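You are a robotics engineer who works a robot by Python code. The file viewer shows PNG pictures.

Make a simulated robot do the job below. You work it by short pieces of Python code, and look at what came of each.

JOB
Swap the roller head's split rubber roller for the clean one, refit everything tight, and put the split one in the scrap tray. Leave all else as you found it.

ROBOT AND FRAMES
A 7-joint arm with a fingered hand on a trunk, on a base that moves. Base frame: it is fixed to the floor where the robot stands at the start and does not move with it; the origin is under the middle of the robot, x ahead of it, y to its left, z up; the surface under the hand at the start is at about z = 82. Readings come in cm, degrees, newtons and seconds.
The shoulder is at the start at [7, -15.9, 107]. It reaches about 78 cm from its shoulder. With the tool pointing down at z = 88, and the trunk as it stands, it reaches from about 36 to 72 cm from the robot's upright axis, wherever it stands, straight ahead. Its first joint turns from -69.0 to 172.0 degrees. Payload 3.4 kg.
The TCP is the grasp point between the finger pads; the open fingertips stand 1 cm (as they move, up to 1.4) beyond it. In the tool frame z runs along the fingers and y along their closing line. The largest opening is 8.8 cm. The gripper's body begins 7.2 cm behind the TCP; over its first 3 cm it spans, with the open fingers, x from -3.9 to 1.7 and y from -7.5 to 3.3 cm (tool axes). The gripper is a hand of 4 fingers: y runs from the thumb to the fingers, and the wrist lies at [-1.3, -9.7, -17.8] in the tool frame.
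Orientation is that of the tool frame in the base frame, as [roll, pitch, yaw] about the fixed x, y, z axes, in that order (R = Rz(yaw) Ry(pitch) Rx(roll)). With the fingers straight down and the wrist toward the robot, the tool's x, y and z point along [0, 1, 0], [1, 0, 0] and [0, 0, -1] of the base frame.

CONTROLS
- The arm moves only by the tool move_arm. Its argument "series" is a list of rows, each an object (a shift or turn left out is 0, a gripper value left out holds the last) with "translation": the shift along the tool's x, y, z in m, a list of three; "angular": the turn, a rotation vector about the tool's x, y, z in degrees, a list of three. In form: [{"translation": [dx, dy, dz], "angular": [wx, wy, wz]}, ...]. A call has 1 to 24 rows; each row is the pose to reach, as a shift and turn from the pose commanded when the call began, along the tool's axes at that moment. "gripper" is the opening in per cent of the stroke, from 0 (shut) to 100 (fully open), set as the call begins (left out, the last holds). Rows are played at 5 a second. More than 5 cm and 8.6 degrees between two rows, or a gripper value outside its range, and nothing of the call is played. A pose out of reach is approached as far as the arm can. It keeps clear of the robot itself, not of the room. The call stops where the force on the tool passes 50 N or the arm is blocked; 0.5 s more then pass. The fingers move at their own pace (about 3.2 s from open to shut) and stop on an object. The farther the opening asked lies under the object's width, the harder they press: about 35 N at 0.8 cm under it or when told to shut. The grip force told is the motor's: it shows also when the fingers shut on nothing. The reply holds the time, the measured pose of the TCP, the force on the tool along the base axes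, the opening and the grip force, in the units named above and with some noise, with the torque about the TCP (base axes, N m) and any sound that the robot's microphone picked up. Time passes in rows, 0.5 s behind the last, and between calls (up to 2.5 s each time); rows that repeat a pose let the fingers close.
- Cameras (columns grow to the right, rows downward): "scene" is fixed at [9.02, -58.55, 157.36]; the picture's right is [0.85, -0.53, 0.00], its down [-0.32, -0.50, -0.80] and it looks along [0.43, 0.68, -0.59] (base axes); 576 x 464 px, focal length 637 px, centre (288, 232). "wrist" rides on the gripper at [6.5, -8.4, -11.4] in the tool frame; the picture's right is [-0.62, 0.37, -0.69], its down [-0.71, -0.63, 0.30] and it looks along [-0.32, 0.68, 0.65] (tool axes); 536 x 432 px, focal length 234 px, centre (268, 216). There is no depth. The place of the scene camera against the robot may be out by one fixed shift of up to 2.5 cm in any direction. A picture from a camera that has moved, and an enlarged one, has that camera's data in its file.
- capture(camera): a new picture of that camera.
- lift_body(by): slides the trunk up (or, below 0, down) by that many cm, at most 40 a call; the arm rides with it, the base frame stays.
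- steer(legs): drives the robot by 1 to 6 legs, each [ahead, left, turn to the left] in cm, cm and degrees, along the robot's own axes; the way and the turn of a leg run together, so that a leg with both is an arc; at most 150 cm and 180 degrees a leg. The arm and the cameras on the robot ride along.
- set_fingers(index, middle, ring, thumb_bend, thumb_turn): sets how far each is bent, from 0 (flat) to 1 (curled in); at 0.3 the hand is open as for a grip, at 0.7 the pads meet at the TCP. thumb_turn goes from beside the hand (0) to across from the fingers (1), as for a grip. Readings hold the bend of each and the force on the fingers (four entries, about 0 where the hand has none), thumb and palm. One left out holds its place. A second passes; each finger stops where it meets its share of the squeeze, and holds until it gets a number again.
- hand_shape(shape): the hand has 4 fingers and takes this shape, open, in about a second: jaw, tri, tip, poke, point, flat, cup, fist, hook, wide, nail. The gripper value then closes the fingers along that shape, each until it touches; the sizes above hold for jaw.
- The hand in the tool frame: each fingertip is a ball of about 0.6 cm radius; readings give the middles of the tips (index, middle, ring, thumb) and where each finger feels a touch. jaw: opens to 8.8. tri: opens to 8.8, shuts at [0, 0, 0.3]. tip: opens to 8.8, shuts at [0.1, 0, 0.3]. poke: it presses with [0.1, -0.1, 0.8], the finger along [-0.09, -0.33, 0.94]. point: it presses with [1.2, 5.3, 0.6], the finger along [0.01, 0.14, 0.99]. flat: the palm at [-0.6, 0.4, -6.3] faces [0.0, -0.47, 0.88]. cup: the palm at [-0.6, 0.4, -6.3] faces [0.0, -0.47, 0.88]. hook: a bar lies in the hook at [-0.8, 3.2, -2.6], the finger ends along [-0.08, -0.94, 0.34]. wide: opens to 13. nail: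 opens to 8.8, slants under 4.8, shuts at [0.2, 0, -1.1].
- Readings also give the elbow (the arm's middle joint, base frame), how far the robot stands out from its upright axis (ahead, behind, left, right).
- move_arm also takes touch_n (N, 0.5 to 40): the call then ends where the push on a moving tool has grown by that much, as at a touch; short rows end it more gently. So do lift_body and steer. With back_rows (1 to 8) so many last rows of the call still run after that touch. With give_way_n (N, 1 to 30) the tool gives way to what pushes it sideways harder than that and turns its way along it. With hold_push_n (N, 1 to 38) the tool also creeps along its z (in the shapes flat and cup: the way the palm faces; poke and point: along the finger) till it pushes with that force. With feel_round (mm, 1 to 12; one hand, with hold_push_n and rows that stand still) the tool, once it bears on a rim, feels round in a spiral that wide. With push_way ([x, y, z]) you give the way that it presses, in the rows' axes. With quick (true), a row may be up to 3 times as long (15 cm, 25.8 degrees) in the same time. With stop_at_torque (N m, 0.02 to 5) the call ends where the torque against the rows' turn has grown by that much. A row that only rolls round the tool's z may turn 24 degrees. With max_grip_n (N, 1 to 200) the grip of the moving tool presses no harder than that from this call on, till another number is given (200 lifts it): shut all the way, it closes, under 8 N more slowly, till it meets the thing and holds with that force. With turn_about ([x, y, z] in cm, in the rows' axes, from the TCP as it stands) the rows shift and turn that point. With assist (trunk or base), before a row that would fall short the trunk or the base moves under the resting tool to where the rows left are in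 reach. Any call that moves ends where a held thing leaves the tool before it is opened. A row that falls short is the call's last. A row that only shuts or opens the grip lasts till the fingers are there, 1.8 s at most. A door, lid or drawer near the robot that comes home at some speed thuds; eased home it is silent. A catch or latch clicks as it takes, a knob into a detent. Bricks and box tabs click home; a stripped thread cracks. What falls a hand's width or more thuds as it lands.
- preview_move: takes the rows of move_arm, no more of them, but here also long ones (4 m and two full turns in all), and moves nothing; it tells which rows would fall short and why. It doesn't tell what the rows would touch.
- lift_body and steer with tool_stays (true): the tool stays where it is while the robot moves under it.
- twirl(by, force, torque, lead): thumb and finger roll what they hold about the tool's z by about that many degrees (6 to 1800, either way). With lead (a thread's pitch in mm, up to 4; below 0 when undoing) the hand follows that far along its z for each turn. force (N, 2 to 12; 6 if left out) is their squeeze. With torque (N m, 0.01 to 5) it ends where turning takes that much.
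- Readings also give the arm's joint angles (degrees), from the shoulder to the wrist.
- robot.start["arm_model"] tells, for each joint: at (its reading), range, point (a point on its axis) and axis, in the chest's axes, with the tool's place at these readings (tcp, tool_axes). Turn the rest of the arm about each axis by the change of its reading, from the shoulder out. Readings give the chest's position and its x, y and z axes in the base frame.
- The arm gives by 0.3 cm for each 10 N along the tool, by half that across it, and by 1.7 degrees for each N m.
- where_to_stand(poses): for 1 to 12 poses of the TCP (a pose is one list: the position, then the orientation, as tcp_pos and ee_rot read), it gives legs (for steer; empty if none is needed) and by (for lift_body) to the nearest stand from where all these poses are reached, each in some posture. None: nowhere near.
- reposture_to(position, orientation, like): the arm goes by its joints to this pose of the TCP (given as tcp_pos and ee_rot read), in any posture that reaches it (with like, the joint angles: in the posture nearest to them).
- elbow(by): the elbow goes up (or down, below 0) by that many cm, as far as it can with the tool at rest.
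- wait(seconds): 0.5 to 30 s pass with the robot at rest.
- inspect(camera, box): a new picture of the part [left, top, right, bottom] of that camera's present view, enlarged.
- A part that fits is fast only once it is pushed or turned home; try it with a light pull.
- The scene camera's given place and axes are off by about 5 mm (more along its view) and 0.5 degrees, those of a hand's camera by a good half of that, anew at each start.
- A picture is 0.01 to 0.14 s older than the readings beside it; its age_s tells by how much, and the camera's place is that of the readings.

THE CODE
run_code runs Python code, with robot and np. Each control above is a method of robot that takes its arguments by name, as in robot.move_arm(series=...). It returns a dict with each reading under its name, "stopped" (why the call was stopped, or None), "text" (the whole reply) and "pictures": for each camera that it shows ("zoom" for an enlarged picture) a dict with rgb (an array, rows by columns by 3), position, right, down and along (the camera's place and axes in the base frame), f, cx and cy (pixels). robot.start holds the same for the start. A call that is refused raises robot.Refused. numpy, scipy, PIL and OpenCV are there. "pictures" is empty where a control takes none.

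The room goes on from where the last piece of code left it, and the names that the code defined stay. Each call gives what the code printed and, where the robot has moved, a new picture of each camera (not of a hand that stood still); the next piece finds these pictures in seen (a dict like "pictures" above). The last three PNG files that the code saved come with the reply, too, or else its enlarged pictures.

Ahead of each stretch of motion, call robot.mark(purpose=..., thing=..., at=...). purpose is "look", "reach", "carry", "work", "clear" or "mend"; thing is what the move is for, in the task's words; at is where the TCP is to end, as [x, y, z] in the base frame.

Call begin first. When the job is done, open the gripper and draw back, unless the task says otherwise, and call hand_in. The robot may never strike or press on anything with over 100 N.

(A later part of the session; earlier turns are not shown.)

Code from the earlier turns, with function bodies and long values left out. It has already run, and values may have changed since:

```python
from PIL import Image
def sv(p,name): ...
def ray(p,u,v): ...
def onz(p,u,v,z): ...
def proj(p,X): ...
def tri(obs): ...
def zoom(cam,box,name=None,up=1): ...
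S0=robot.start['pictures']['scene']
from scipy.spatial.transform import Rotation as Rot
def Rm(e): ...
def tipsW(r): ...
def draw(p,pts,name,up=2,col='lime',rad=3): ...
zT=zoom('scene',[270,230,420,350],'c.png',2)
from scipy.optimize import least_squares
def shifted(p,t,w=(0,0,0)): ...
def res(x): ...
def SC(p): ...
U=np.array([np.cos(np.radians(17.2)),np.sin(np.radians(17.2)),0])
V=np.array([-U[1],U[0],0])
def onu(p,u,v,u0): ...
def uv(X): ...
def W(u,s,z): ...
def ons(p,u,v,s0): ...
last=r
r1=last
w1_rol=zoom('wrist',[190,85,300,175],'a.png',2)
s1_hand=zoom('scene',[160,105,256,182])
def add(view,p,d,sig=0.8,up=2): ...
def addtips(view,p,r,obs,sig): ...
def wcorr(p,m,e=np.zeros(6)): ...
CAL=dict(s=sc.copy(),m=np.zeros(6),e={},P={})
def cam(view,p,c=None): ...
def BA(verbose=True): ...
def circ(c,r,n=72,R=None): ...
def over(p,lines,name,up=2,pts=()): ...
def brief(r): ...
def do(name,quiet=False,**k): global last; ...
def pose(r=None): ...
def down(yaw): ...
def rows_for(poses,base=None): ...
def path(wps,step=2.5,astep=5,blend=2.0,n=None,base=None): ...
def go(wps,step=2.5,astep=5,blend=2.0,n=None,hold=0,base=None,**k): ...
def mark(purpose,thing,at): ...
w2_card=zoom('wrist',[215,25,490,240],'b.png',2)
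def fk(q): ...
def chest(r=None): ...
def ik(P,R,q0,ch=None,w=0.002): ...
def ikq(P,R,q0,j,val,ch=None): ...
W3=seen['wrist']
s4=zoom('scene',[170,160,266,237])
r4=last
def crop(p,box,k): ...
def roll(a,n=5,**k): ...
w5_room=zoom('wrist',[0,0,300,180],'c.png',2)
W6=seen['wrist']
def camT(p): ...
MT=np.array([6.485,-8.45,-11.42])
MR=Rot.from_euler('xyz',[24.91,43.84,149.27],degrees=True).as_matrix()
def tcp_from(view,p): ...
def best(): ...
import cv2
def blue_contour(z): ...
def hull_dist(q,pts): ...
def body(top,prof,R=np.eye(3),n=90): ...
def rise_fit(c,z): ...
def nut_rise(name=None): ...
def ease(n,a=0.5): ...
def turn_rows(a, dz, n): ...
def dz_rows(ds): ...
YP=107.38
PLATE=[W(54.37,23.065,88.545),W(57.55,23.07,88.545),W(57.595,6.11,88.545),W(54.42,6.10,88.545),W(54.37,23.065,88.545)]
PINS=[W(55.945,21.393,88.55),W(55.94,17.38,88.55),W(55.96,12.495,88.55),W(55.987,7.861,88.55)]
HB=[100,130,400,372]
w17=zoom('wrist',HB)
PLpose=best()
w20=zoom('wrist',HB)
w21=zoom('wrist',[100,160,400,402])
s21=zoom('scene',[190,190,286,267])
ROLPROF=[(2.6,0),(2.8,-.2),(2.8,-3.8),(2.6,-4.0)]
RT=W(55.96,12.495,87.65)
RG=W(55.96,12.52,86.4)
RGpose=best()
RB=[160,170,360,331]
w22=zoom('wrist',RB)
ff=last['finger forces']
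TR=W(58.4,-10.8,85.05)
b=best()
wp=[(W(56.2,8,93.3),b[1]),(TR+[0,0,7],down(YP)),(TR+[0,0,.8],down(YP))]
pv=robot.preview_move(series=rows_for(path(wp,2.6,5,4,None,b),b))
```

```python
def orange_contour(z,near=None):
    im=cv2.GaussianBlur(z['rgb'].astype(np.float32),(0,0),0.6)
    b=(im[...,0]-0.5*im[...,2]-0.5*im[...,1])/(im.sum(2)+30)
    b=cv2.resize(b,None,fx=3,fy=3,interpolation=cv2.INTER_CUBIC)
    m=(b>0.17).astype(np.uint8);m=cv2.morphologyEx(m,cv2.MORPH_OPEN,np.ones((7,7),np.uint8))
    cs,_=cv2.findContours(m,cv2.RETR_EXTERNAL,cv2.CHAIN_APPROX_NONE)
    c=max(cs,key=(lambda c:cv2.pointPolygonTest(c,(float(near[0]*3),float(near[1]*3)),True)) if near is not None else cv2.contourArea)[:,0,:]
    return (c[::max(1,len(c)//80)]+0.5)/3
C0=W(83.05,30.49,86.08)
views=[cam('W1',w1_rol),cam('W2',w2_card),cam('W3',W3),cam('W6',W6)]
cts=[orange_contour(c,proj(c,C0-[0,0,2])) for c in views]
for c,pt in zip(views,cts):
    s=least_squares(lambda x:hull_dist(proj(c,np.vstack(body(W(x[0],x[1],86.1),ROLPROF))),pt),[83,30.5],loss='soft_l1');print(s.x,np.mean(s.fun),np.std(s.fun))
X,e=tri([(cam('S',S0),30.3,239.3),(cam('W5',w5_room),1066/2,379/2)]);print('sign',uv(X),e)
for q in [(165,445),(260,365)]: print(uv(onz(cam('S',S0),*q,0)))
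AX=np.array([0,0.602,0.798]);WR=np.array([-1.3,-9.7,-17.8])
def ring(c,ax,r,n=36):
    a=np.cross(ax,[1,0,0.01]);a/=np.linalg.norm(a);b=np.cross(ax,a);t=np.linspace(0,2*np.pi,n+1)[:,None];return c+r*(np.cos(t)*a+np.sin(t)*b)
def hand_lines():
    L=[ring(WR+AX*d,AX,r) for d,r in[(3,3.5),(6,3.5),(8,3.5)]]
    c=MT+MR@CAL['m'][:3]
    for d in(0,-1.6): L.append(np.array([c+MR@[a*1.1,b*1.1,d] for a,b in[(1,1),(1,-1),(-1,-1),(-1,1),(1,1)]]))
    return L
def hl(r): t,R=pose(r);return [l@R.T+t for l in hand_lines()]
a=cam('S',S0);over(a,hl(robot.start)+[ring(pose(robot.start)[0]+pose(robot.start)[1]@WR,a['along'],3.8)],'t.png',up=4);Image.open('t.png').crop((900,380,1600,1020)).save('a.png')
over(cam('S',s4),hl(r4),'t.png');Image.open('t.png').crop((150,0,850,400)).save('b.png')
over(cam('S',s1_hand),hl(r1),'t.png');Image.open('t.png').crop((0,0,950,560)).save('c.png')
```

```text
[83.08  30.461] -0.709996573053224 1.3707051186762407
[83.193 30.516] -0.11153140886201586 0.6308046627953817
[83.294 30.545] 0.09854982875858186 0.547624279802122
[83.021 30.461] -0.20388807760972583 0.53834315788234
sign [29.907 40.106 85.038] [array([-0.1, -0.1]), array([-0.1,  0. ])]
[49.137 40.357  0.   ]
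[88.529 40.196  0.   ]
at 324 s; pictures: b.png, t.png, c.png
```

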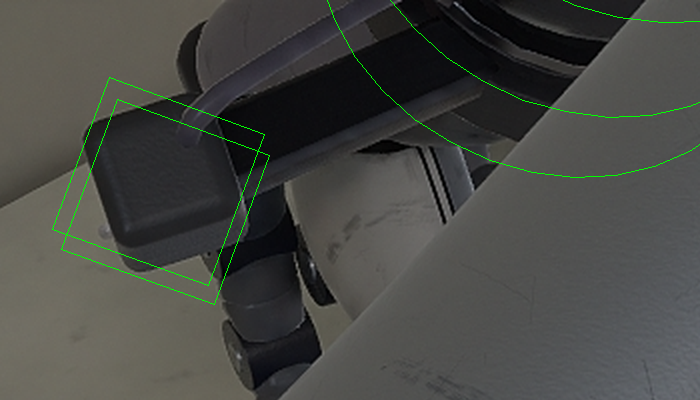

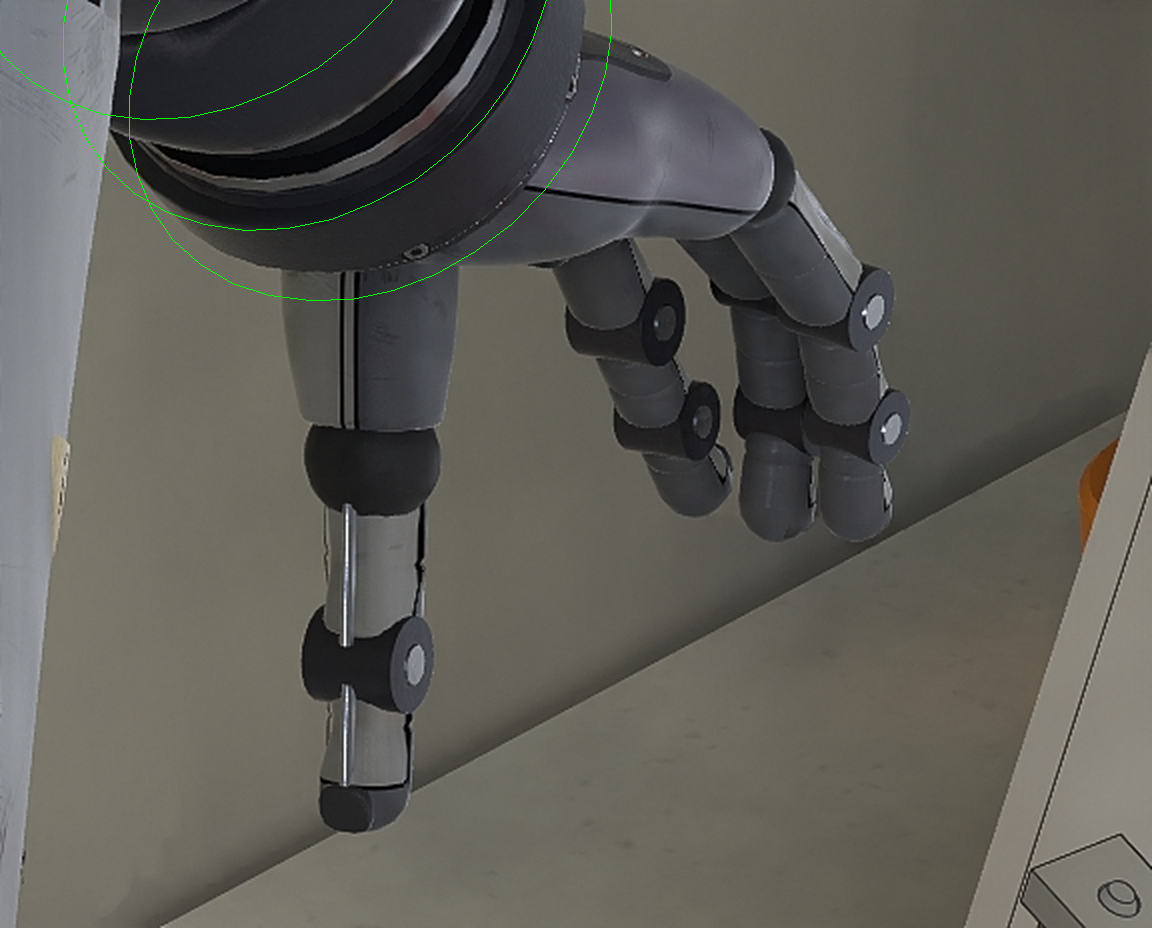

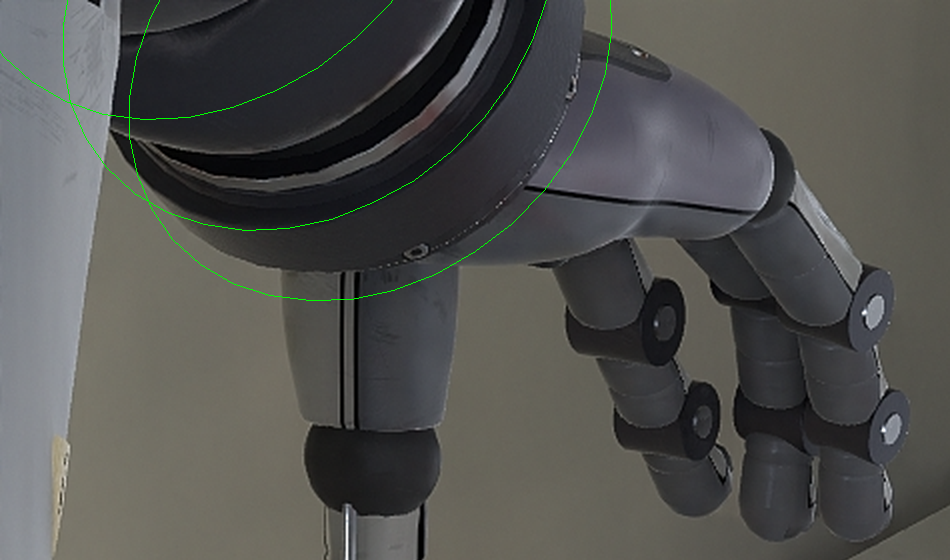

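```python
def stand(u,s,h):
    R=Rot.from_euler('z',17.2+h,degrees=True).as_matrix();return W(u,s,107.0)+R@[-0.27,-0.2,0],R
print(chest(),stand(3.17,1.2,14.8))
q=np.array(last['joint angles'])
def sim(ch,a,b,ya,yb,q,n=10):
    for t in np.linspace(0,1,n+1)[1:]:
        q,e,pts=ik(W(*(np.array(a)*(1-t)+np.array(b)*t)),down(ya*(1-t)+yb*t),q,ch)
    print(b,np.round(q),round(e,2),'elbow',uv(pts[3]),'wrist',uv(pts[5]));return q
q=sim(chest(),(58.6,-10.8,85.2),(55,2.9,96),107,84,q)
A=stand(17,5,38)
q=sim(A,(64,27,96),(74,30.5,91),107,107.2,q);q=sim(A,(74,30.5,91),(83.15,30.5,89),107.2,107.2,q);q=sim(A,(83.15,30.5,89),(83.15,30.5,84.85),107.2,107.2,q)
q=sim(A,(83.15,30.5,84.85),(68,29,96),107.2,107.2,q)
B=stand(1,5,25)
q=sim(B,(56.1,16.9,96),(56,12.5,86.4),94,107,q);q=sim(B,(56,12.5,86.4),(46,10.5,83),107,107,q);q=sim(B,(46,10.5,83),(46.3,24,83.7),107,115,q);q=sim(B,(46.3,24,83.7),(56,17.4,90.5),115,190,q);q=sim(B,(56,17.4,90.5),(56,17.4,90.5),190,50,q)
Sn=seen['scene']
for px in [(30,455),(60,410),(140,410),(150,460),(90,462)]: print(px,uv(ons(cam('S',Sn),*px,40.2)),uv(ons(cam('S',Sn),*px,33)))
import os,glob
fs=sorted(glob.glob('*wrist*.png'));print(fs[-25:]);print(Image.open(fs[-1]).info if fs else os.listdir('.'))
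```

```text
(array([  2.73,   1.65, 107.06]), array([[ 0.848, -0.53 ,  0.001],
       [ 0.53 ,  0.848, -0.001],
       [-0.001,  0.001,  1.   ]])) (array([  2.55 ,   1.771, 107.   ]), array([[ 0.848, -0.53 ,  0.   ],
       [ 0.53 ,  0.848,  0.   ],
       [ 0.   ,  0.   ,  1.   ]]))
(55, 2.9, 96) [145.  22.  36. 111. -86. -63. 109.] 0.0 elbow [ 32.575 -16.819 127.654] wrist [ 45.6     5.555 113.788]
(74, 30.5, 91) [128.  19.  34.  85. -88. -56.  97.] 0.0 elbow [ 54.674   4.676 121.691] wrist [ 64.312  29.236 108.788]
(83.15, 30.5, 89) [113.  18.  36.  58. -83. -53.  77.] 0.0 elbow [ 56.814   6.746 115.718] wrist [ 73.46   29.234 106.786]
(83.15, 30.5, 84.85) [109.  17.  34.  57. -85. -50.  81.] 0.0 elbow [ 57.125   7.477 113.696] wrist [ 73.461  29.234 102.637]
(68, 29, 96) [140.  20.  36.  99. -85. -62. 102.] 0.0 elbow [ 52.187   1.746 126.017] wrist [ 58.313  27.737 113.788]
(56, 12.5, 86.4) [ 134.   28.   26.  111. -108.  -47.  108.] 0.0 elbow [ 36.866  -9.27  122.937] wrist [ 46.309  11.271 104.189]
(46, 10.5, 83) [ 135.   30.   26.  132. -123.  -57.  131.] 0.0 elbow [ 36.768 -10.002 122.943] wrist [ 36.31    9.275 100.789]
(46.3, 24, 83.7) [ 126.   12.   40.  112. -109.  -55.  121.] 0.0 elbow [ 37.007  -0.073 121.487] wrist [ 36.875  21.436 101.489]
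(56, 17.4, 90.5) [114.  48.  59.  90. -55. -44. -32.] 0.0 elbow [ 39.467 -15.979 113.87 ] wrist [ 56.033   7.619 108.279]
(56, 17.4, 90.5) [122.  10.  41.  79. -75. -86. 133.] 0.0 elbow [ 37.505   0.907 120.132] wrist [ 49.695  24.859 108.289]
(30, 455) [15.529 40.2   33.105] [13.715 33.    42.128]
(60, 410) [24.832 40.2   39.709] [22.34  33.    48.251]
(140, 410) [43.923 40.2   20.965] [40.04  33.    30.873]
(150, 460) [43.472 40.2   -0.657] [39.621 33.    10.827]
(90, 462) [27.539 40.2   16.671] [24.85  33.    26.892]
[]
['now.json', '.link', 't.png', '.new', 'a.png', '.mark', 'c.png', '.shown', 'printed.txt', 'pics', 'b.png']
at 324 s; pictures: none, as the robot has not moved
```

```python
b=best()
mark('clear','split rubber roller',b[0]+[0,0,6])
do('move_arm',series=[{},{}],gripper=84,quiet=True)
CR=W(83.15,30.5,86.1)
mark('reach','clean rubber roller',CR-[0,0,1.25])
go([(b[0]+[0,0,7.5],b[1]),(W(55,3.3,96),down(84))],step=2.8,base=b,blend=3.5,quiet=True);print(last['stopped'],uv(pose()[0]))
assert last['stopped'] is None
r=do('steer',legs=[[13.95,-3.2,23.2]]);print(r['robot x, y, heading'],r['stands out'],uv(chest()[0]))
```

```text
None [54.798  3.408 95.88 ]
t 329.6 stopped: None
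 tcp [52.42, 44.47, 96.03] usz [63.226 26.98  96.03 ] rot [179.9, 0.1, 107.3]
 contact_force: [0.1, -0.1, -0.1]
 torque: [0.01, 0.01, -0.01]
 finger_gap: 7.54
 finger_force: 0.1
 bend: [0.36, 0.37, 0.95, 0.36, 0.98]
 finger forces: [0.1, 0.0, 0.0, 0.1, 0.0, 0.0]
 fingertips: [[0.69, 4.28, 0.37], [-0.75, 4.22, 0.33], [-2.02, -0.6, -4.68], [0.06, -4.38, 0.26]]
 joint angles: [147.9, 16.9, 32.5, 110.5, -81.6, -59.1, 108.9]
 elbow: [46.66, 15.51, 128.74]
[14.89, 8.73, 55.7] [55.5, 25.5, 24.9, 29.4] [ 16.574   4.102 107.08 ]
at 330 s; pictures: scene, wrist
```

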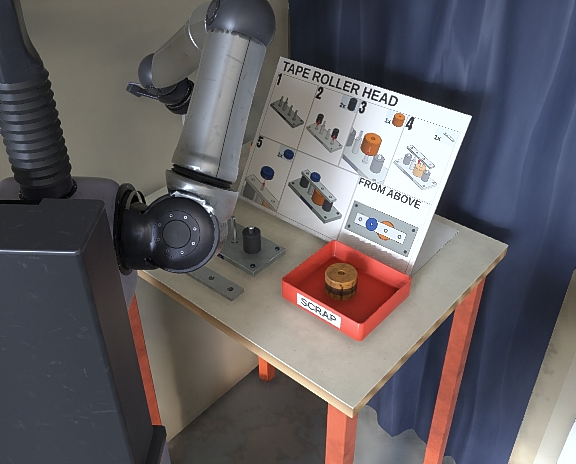

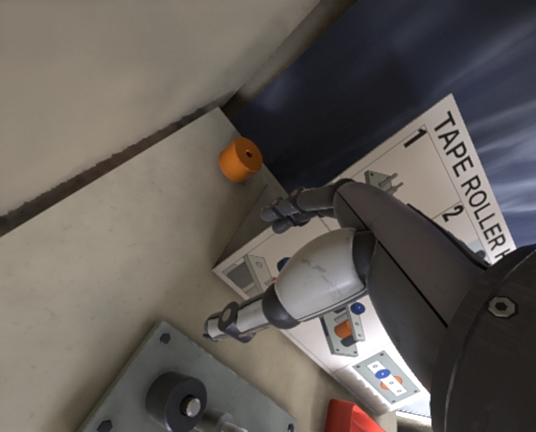

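```python
w25=zoom('wrist',[190,70,470,295]);c=cam('x',w25)
pt=orange_contour(c,proj(c,CR-[0,0,2]))
s=least_squares(lambda x:hull_dist(proj(c,np.vstack(body(W(x[0],x[1],86.1),ROLPROF))),pt),[83,30.5],loss='soft_l1');print(s.x,np.mean(s.fun),np.std(s.fun))
CR=W(s.x[0],s.x[1],86.1)
over(c,body(CR,ROLPROF)[::3]+[np.array([CAL['P']['cardBL'],CAL['P']['cardTL']])],'a.png')
b=best();print(uv(b[0]))
wp=[(W(69,30.55,94),down(107.2)),(W(s.x[0]-1.5,30.55,89.3),down(107.2)),(CR+[0,0,2.2],down(107.2))]
ps=path(wp,2.0,5,3,None,b)
print(robot.preview_move(series=rows_for(ps+[(CR-[0,0,1.25],down(107.2))],b))['text'])
def clear(ps):
    box=np.array([[x,y,z] for x in(-3.9,2) for y in np.linspace(-5.7,6.2,9) for z in np.linspace(-10.9,.9,9)])
    H=np.vstack([ring(WR+AX*d,AX,3.6) for d in(-3,0,2,4,6,7.4)]+[box,[[8,-8.4,-11.4]]]);o=[]
    n=np.array([-.866,0,.5]);t=np.array([.5,0,.866])
    for p,R in ps:
        X=H@R.T+p;X=np.stack([X@U,X@V,X[:,2]],1);d=X-[67.65,24.05,82.7]
        a=d@t;a=np.maximum(0,np.maximum(-a,a-30));dc=np.sqrt((d@n)**2+np.maximum(0,d[:,1])**2+a**2).min()
        o.append((dc,40.2-X[:,1].max()))
    return np.round(o,1).T
print(clear(ps+[(CR-[0,0,1.25],down(107.2))]))
```

```text
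[83.182 30.485] -0.07658337479693662 0.6714983294622452
[63.238 26.96  96.047]
every row is in reach
fingertips at the last pose, as now bent (base frame): [[74.4, 55.7, 84.3], [74.8, 54.4, 84.3], [70.5, 51.6, 89.5], [66.3, 52.5, 84.5]]
[[4.1 3.3 2.3 1.6 1.9 2.3 2.6 2.6 2.6 2.6 2.6 2.6 2.6 2.  1.6 1.5 1.6]
 [4.9 4.4 3.8 3.1 2.4 1.9 1.7 1.7 1.7 1.6 1.6 1.6 1.7 1.7 1.7 1.7 1.7]]
at 330 s; pictures: scene, wrist, a.png
```

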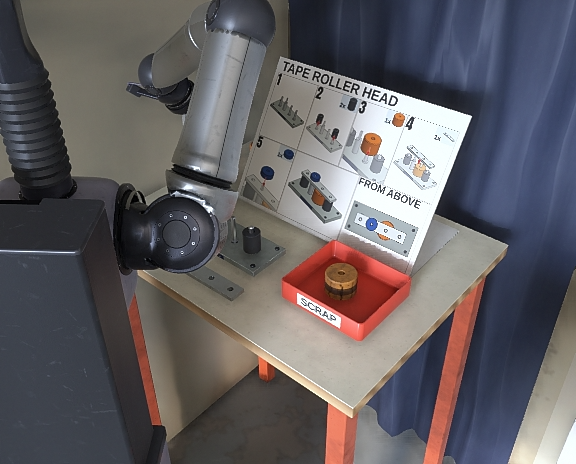

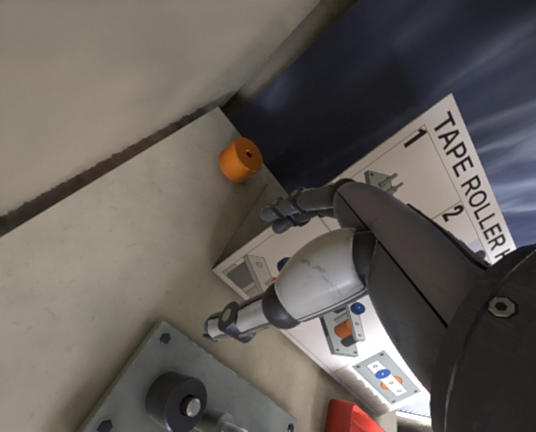

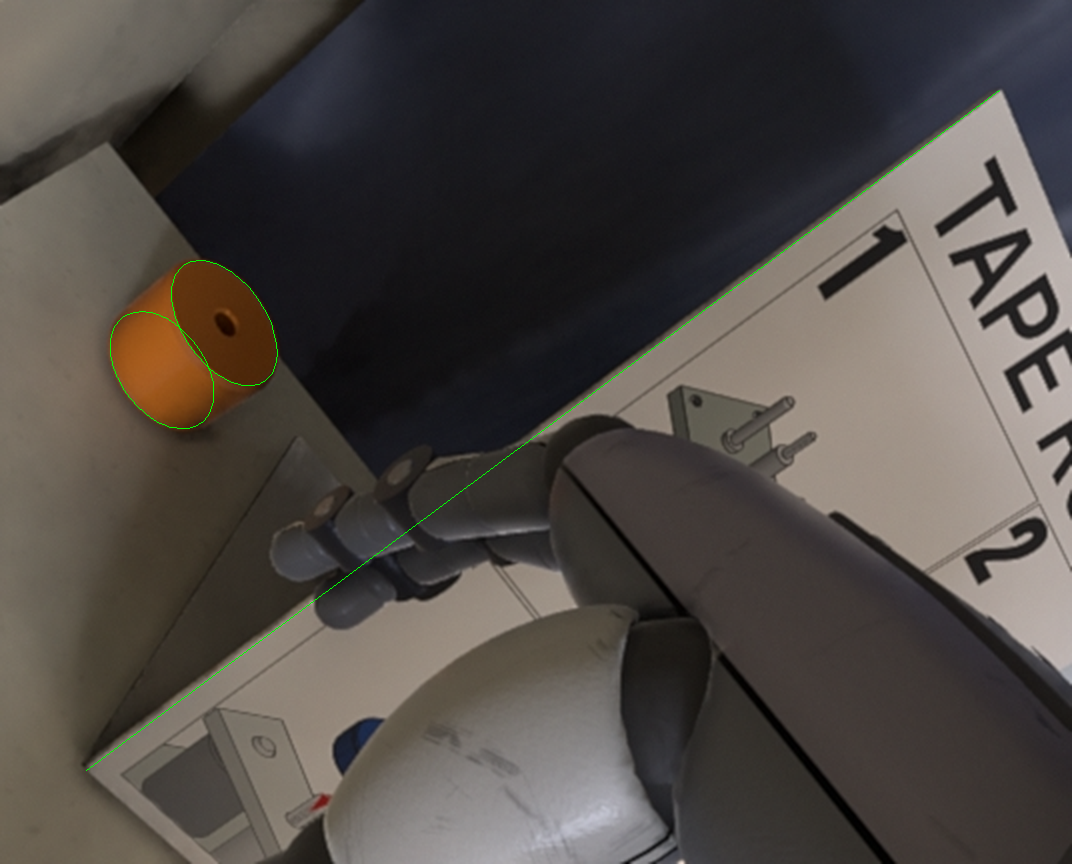

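```python
CG=CR-[0,0,1.3]
mark('reach','clean rubber roller',CG)
wp[0]=(W(67.5,30.55,94.5),down(107.2))
go(wp,step=2.0,base=b,blend=3)
def fit_roller(z,X0,name=None,free_z=False):
    c=cam('x',z);pt=orange_contour(c,proj(c,X0-[0,0,1]))
    f=lambda x:hull_dist(proj(c,np.vstack(body(X0+[x[0],x[1],x[2] if free_z else 0],ROLPROF))),pt)
    s=least_squares(f,[0,0,0.],loss='soft_l1');s=least_squares(f,s.x,loss='cauchy')
    X=X0+[s.x[0],s.x[1],s.x[2] if free_z else 0];print('roller',uv(X),np.median(np.abs(s.fun)))
    if name: over(c,body(X,ROLPROF)[::3]+[circ(X,.65)],name,pts=tipsW(last))
    return X
w26=zoom('wrist',[130,170,330,331]);X=fit_roller(w26,CR,'a.png')
b=best();print(uv(b[0]))
if last['stopped'] is None and np.linalg.norm(X-CR)<.4:
    CG=(X+CR)/2-[0,0,1.3]
    go([(CG,down(107.2))],step=.9,base=b,touch_n=4)
    w27=zoom('wrist',RB);X=fit_roller(w27,CR,'b.png')
```

```text
t 333.3 stopped: None
 tcp [70.54, 53.76, 88.21] usz [83.283 30.497 88.21 ] rot [-180.0, 0.2, 107.3]
 contact_force: [0.3, 0.0, 0.2]
 torque: [0.01, 0.0, 0.03]
 finger_gap: 7.54
 finger_force: 0.0
 bend: [0.36, 0.37, 0.95, 0.36, 0.98]
 finger forces: [0.0, 0.1, 0.1, 0.0, 0.0, 0.0]
 fingertips: [[0.69, 4.28, 0.37], [-0.75, 4.22, 0.33], [-2.02, -0.6, -4.68], [0.06, -4.38, 0.26]]
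 joint angles: [113.6, 14.8, 30.2, 56.3, -76.6, -50.4, 76.4]
 elbow: [51.6, 23.76, 115.93]
 joints allow a turn about the tool's z of: [30.0, -80.0]
roller [83.039 30.575 86.1  ] 0.7215643912855967
[83.251 30.526 88.168]
t 335.7 stopped: None
 tcp [70.25, 53.79, 84.82] usz [83.014 30.611 84.82 ] rot [-180.0, 0.2, 107.3]
 contact_force: [-0.3, -0.9, -0.3]
 torque: [0.01, 0.01, 0.01]
 finger_gap: 7.54
 finger_force: 0.0
 bend: [0.36, 0.37, 0.95, 0.36, 0.98]
 finger forces: [0.0, 0.0, 0.1, 0.0, 0.1, 0.0]
 fingertips: [[0.69, 4.28, 0.37], [-0.75, 4.22, 0.33], [-2.02, -0.6, -4.68], [0.06, -4.38, 0.26]]
 joint angles: [109.5, 14.4, 30.2, 55.5, -79.7, -48.1, 79.6]
 elbow: [52.04, 24.48, 113.67]
 joints allow a turn about the tool's z of: [30.0, -80.0]
roller [83.267 30.518 86.1  ] 0.6507592392366774
at 336 s; pictures: scene, wrist, a.png, b.png
```

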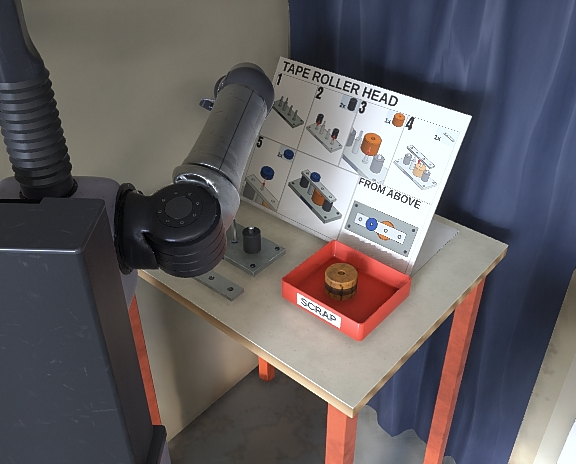

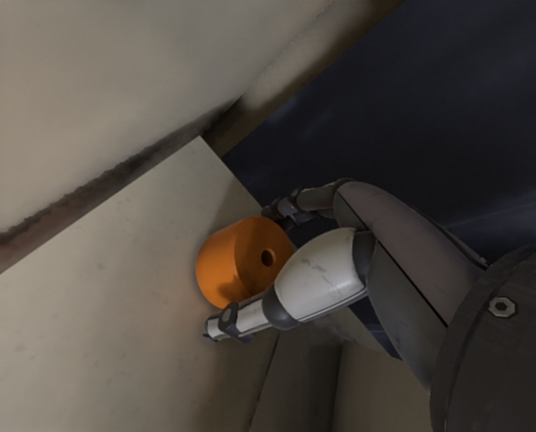

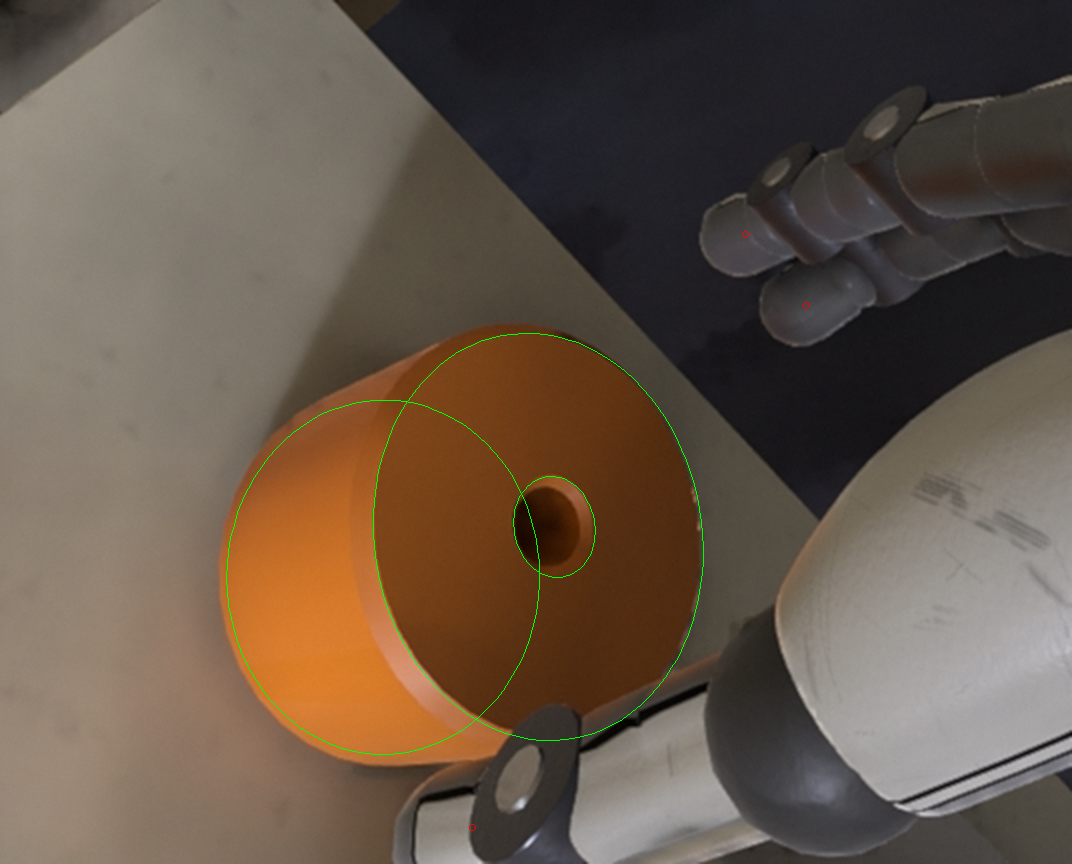

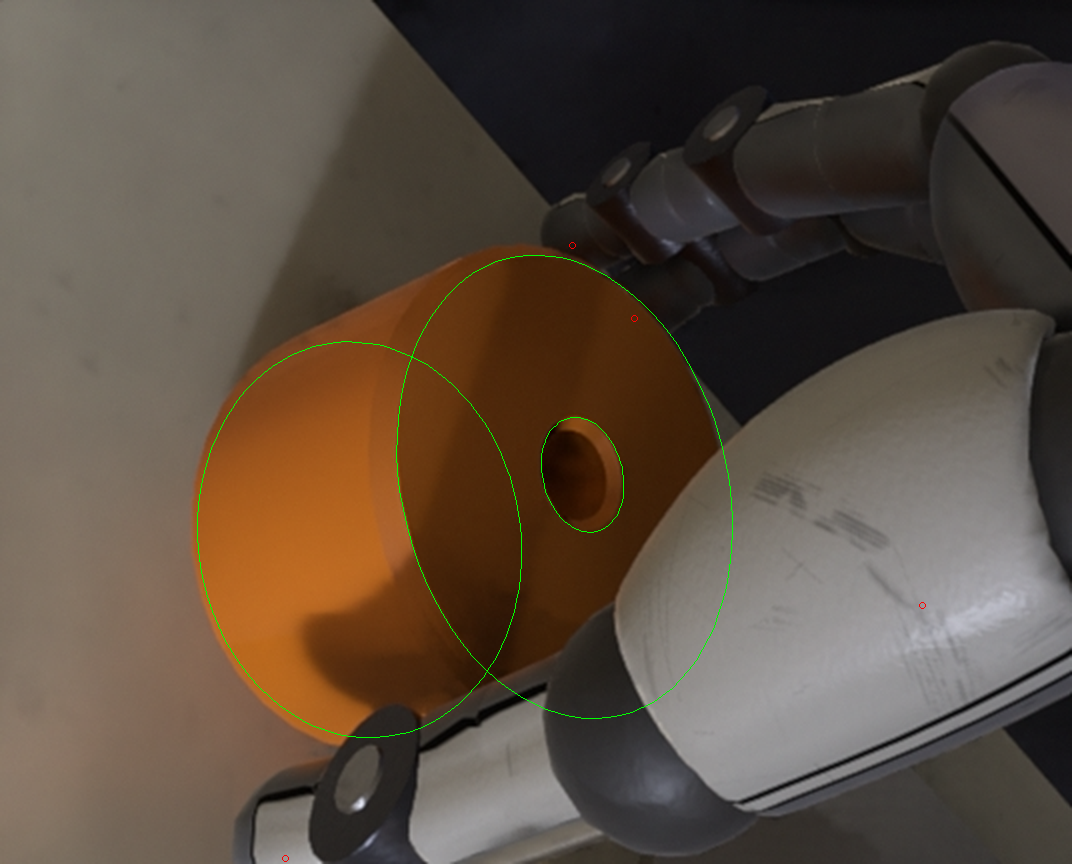

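```python
t,R=tcp_from('x',w27);d=R.T@(X-t);print('roller top in tool',d)
sh=dict(translation=[float(d[0]+0.03)/100,float(d[1])/100,0])
do('move_arm',series=[sh]*6,gripper=0,max_grip_n=14)
w28=zoom('wrist',RB);X=fit_roller(w28,CR);t,R=tcp_from('x',w28);print(R.T@(X-t))
ff=last['finger forces']
if min(ff[0],ff[1])>1.5 and ff[4]>5:
    mark('carry','clean rubber roller',RG)
    b=best()
    wp=[(W(83.1,30.55,88.0),down(107.2)),(W(70,30.55,94.5),down(107.2)),(W(65.5,28,96),down(107.2))]
    print(clear(path(wp,2.2,5,3,None,b)))
    go(wp,step=2.2,base=b,blend=3)
    w29=zoom('wrist',RB,'a.png')
```

```text
roller top in tool [-0.052 -0.067 -1.399]
t 338.3 stopped: None
 tcp [70.36, 53.6, 84.77] usz [83.063 30.397 84.77 ] rot [179.9, 0.2, 107.3]
 contact_force: [-0.1, -0.1, 0.2]
 mean force: [-0.12, -0.05, 0.02]
 torque: [0.04, 0.0, -0.03]
 finger_gap: 4.96
 finger_force: 13.9
 bend: [0.48, 0.48, 1.0, 0.48, 0.99]
 finger forces: [6.5, 6.6, 0.0, 0.0, 12.9, 0.0]
 fingertips: [[0.7, 2.93, 0.31], [-0.77, 3.09, 0.28], [-2.12, -0.46, -5.49], [0.04, -3.2, 0.29]]
 touch: [[0.59, 2.72, 0.36], [-0.6, 2.68, 0.23], -, [-0.05, -2.78, 0.24]]
 joint angles: [109.8, 14.5, 30.0, 56.2, -79.8, -48.0, 80.1]
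 elbow: [51.28, 24.31, 114.07]
 joints allow a turn about the tool's z of: [30.0, -80.0]
roller [82.957 30.512 86.1  ] 1.2667605752388718
[ 0.015 -0.115 -1.387]
[[1.6 1.6 1.6 2.  2.6 2.6 2.6 2.6 2.6 2.5 2.1 1.6 1.4 2.1 2.7]
 [1.7 1.7 1.7 1.7 1.7 1.7 1.6 1.7 1.6 1.7 2.1 2.7 3.3 3.9 4.2]]
t 341.9 stopped: None
 tcp [54.15, 46.24, 96.28] usz [65.402 28.159 96.28 ] rot [-179.7, -0.3, 106.8]
 contact_force: [1.0, -0.1, -1.7]
 torque: [-0.04, -0.02, 0.01]
 finger_gap: 4.96
 finger_force: 13.3
 bend: [0.48, 0.48, 1.0, 0.48, 0.99]
 finger forces: [6.5, 6.6, 0.0, 0.1, 13.0, 0.0]
 fingertips: [[0.7, 2.93, 0.31], [-0.77, 3.09, 0.28], [-2.08, -0.38, -5.54], [0.04, -3.2, 0.29]]
 touch: [[0.73, 2.7, 0.28], [-0.61, 2.65, 0.3], -, [-0.02, -2.79, 0.32]]
 joint angles: [145.3, 16.4, 32.0, 104.6, -80.4, -58.6, 105.2]
 elbow: [46.89, 16.54, 128.16]
 joints allow a turn about the tool's z of: [120.0, -190.0]
at 342 s; pictures: scene, wrist, a.png
```

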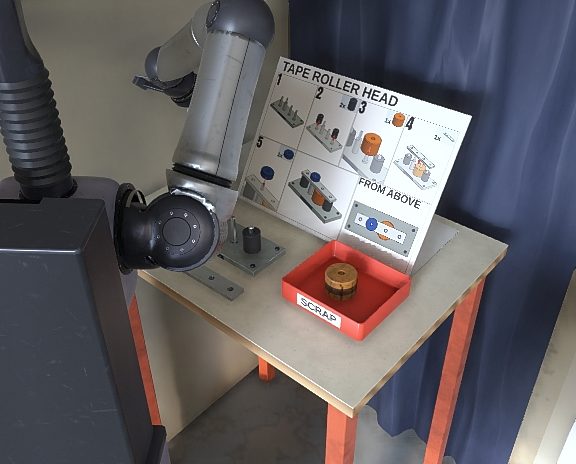

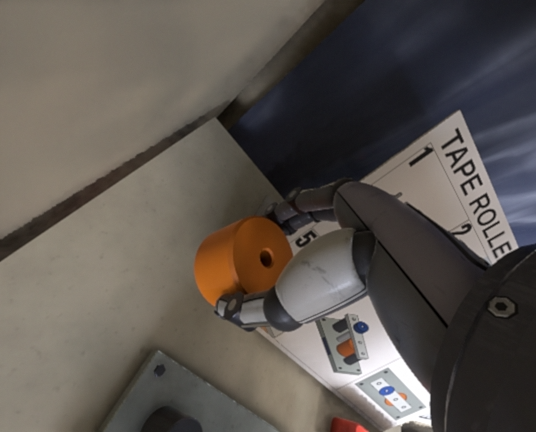

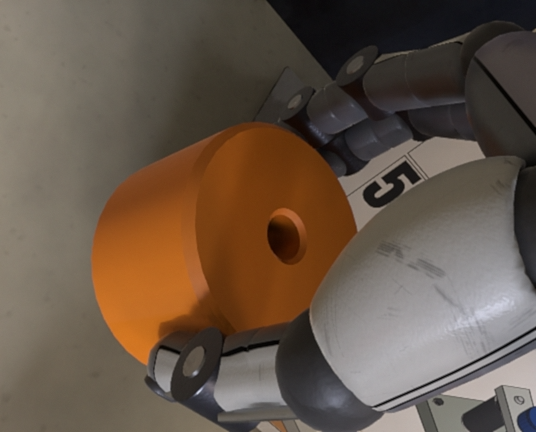

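```python
mark('carry','clean rubber roller',RG)
r=do('steer',legs=[[-13.0,9.1,-14.5]],quiet=True);print(r['stopped'],r['robot x, y, heading'],uv(pose()[0]),r['finger forces'])
assert r['stopped'] is None
def toolcam(z):
    """the wrist picture's camera, in tool axes"""
    q=dict(z);q.update(position=MT,right=MR[:,0],down=MR[:,1],along=MR[:,2]);return wcorr(q,CAL['m'])
FL=np.diag([1.,-1,-1])
def roller_in_tool(z,hole=None,name=None):
    c=toolcam(z);X0=np.array([0,0,-1.35]);pt=orange_contour(c,proj(c,[0,0,0]))
    pt=pt[(pt[:,1]<225)|(pt[:,0]<140)]
    Rf=lambda x:Rot.from_rotvec(np.radians([x[3],x[4],0])).as_matrix()@FL
    def f(x):
        o=list(hull_dist(proj(c,np.vstack(body(X0+x[:3],ROLPROF,Rf(x)))),pt))+list(x[3:]/3)
        if hole is not None:
            q=proj(c,circ(X0+x[:3],.65,72,Rf(x)));o+=list(((q.max(0)+q.min(0))/2-hole)*3)
        return o
    s=least_squares(f,np.zeros(5),loss='soft_l1');x=s.x
    print('top',X0+x[:3],'tilt',x[3:],'bottom',X0+x[:3]+Rf(x)@[0,0,-4],np.median(np.abs(s.fun)))
    if name: over(c,body(X0+x[:3],ROLPROF,Rf(x))[::3]+[circ(X0+x[:3],.65,72,Rf(x))],name)
    return X0+x[:3],Rf(x)
w30=zoom('wrist',RB);top,Rr=roller_in_tool(w30,name='a.png')
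b=best()
off=np.array([0.0,-0.12,0])
go([(W(55.96,12.495,94.5)-down(YP)@off,down(YP)),(W(55.96,12.495,92.3)-down(YP)@off,down(YP))],step=1.5,base=b,blend=1.2)
s31=zoom('scene',[180,180,276,257]);w31=zoom('wrist',[70,130,370,372])
t,R=best();print(uv(t))
over(cam('S',s31),body(t+R@top,ROLPROF,R@Rr)[::3]+[np.array([W(55.96,12.495,83.6),W(55.96,12.495,94)])],'b.png')
over(cam('x',w31),[circ(p+[0,0,h],r) for p,h,r in zip(PINS,(.25,1.8,.25,.25),(.33,.27,.33,.33))],'c.png')
```

```text
None [-0.71, 5.48, 40.9] [54.161 16.23  96.27 ] [6.5, 6.5, 0.0, 0.0, 12.9, 0.0]
top [-0.069 -0.044 -1.267] tilt [-0.075  1.077] bottom [ 0.006 -0.039  2.732] 0.5181904557474368
t 345.7 stopped: None
 tcp [49.86, 28.66, 92.17] usz [56.105 12.634 92.17 ] rot [-179.9, 0.0, 107.2]
 contact_force: [0.6, -0.8, -1.0]
 torque: [0.02, 0.02, -0.01]
 finger_gap: 4.86
 finger_force: 14.0
 bend: [0.48, 0.49, 1.0, 0.49, 0.99]
 finger forces: [6.1, 7.4, 0.0, 0.1, 13.2, 0.0]
 fingertips: [[0.7, 2.93, 0.31], [-0.72, 2.95, 0.25], [-2.08, -0.38, -5.54], [0.1, -3.2, 0.28]]
 touch: [[0.73, 2.67, 0.28], [-0.63, 2.65, 0.29], -, [0.14, -2.84, 0.33]]
 joint angles: [144.3, 25.5, 25.1, 110.5, -94.5, -45.5, 97.1]
 elbow: [35.24, 0.73, 126.49]
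 joints allow a turn about the tool's z of: [140.0, -210.0]
[56.126 12.633 92.224]
at 346 s; pictures: scene, wrist, a.png, b.png, c.png
```

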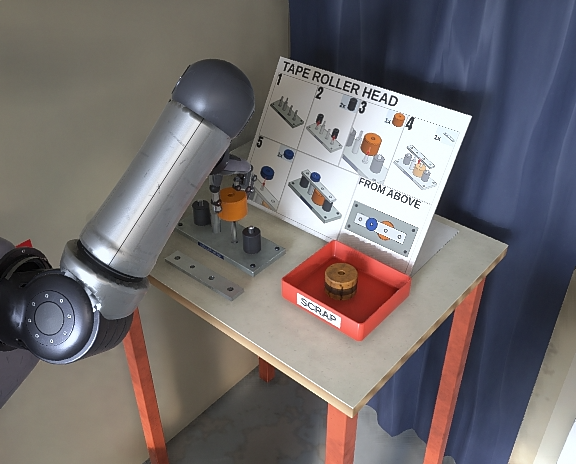

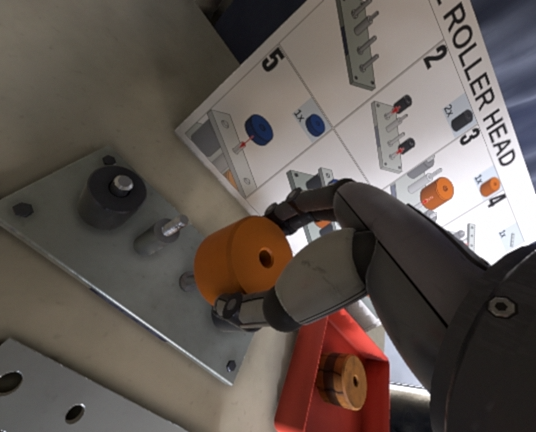

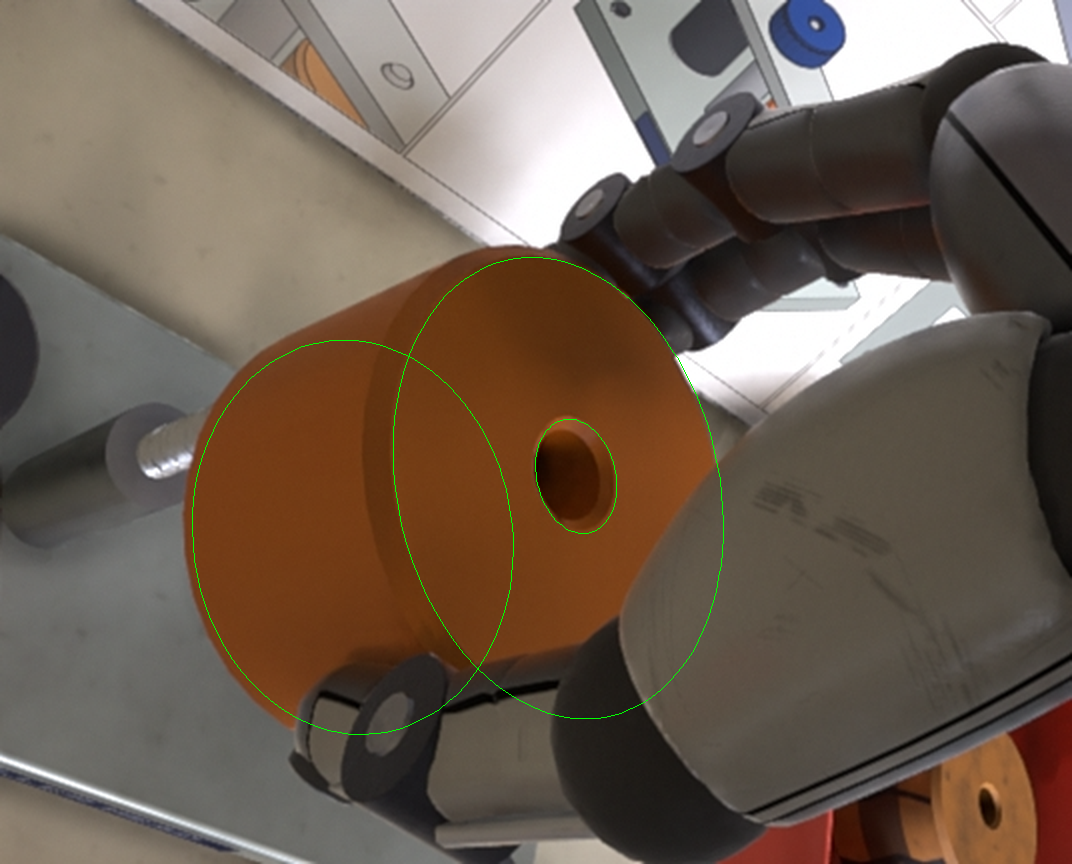

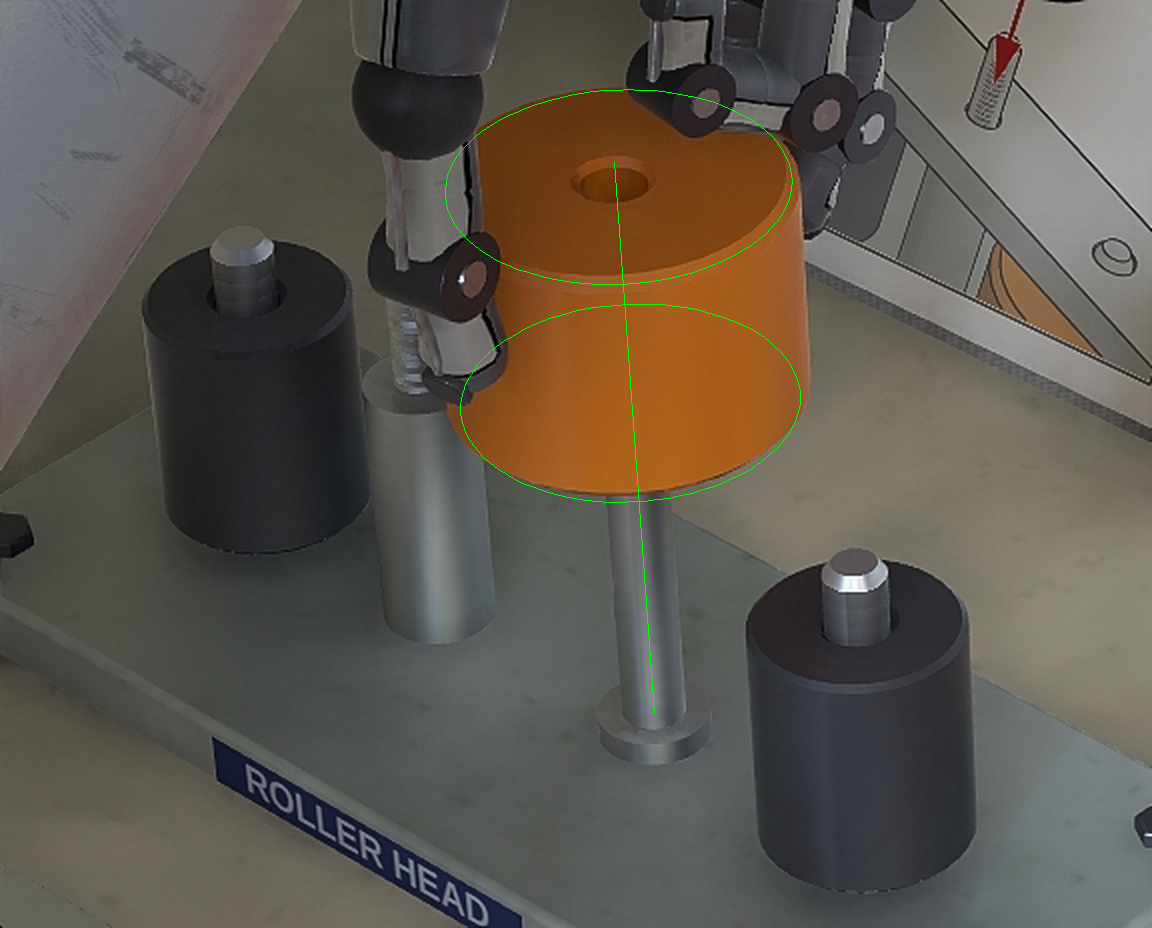

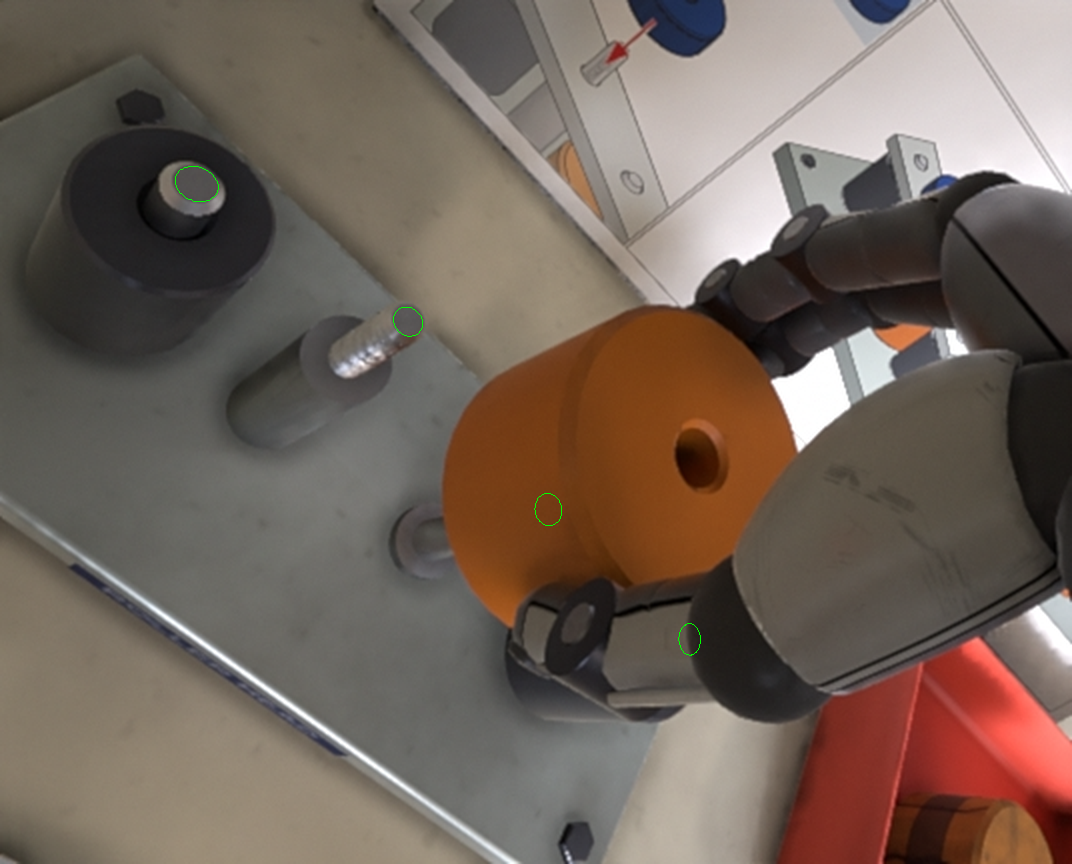

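```python
X,e=tri([(cam('S',s31),613.5/2,179/2),(cam('x',w31),701.5/2,456/2)]);print(uv(X),e)
d=W(55.96,12.495,X[2])-X;print(uv(d));assert np.linalg.norm(d)<.35
b=best();P=b[0]+d
zs=[.2,.45,.65,.85,1.05,1.3,1.6,2,2.45,2.9,3.35,3.8,4.25,4.7,5.1,5.4,5.6,5.75,5.9,6.05,6.2]
do('move_arm',series=rows_for([(P-[0,0,z],down(107.2)) for z in zs],b),touch_n=5)
s32=zoom('scene',[180,180,276,257]);over(cam('S',s32),body(RT,ROLPROF)[::3],'a.png')
```

```text
[56.078 12.684 93.555] [array([-0.4,  0.1]), array([ 0.2, -0.2])]
[-0.118 -0.189  0.   ]
t 350.7 stopped: stopped in row 21: the force on the tool changed by as much as was asked; the commanded pose now lies on the row's line, as far along as the tool got
 tcp [49.83, 28.49, 86.34] usz [56.026 12.481 86.34 ] rot [-179.9, 0.0, 107.3]
 contact_force: [-0.1, 2.7, 0.5]
 torque: [0.02, 0.04, 0.02]
 finger_gap: 4.93
 finger_force: 13.8
 bend: [0.48, 0.48, 1.0, 0.47, 1.0]
 finger forces: [5.9, 7.0, 0.0, 0.0, 12.6, 0.0]
 fingertips: [[0.7, 2.93, 0.31], [-0.72, 2.95, 0.25], [-2.08, -0.38, -5.54], [-0.12, -3.19, 0.29]]
 touch: [[0.67, 2.73, 0.23], [-0.57, 2.68, 0.27], -, [-0.12, -2.79, 0.29]]
 joint angles: [136.9, 23.0, 22.3, 111.1, -106.0, -41.6, 109.6]
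 elbow: [36.28, 3.2, 124.1]
 joints allow a turn about the tool's z of: [140.0, -230.0]
 stopped in row 21: the force on the tool changed by as much as was asked; the commanded pose now lies on the row's line, as far along as the tool got
at 351 s; pictures: scene, wrist, a.png
```

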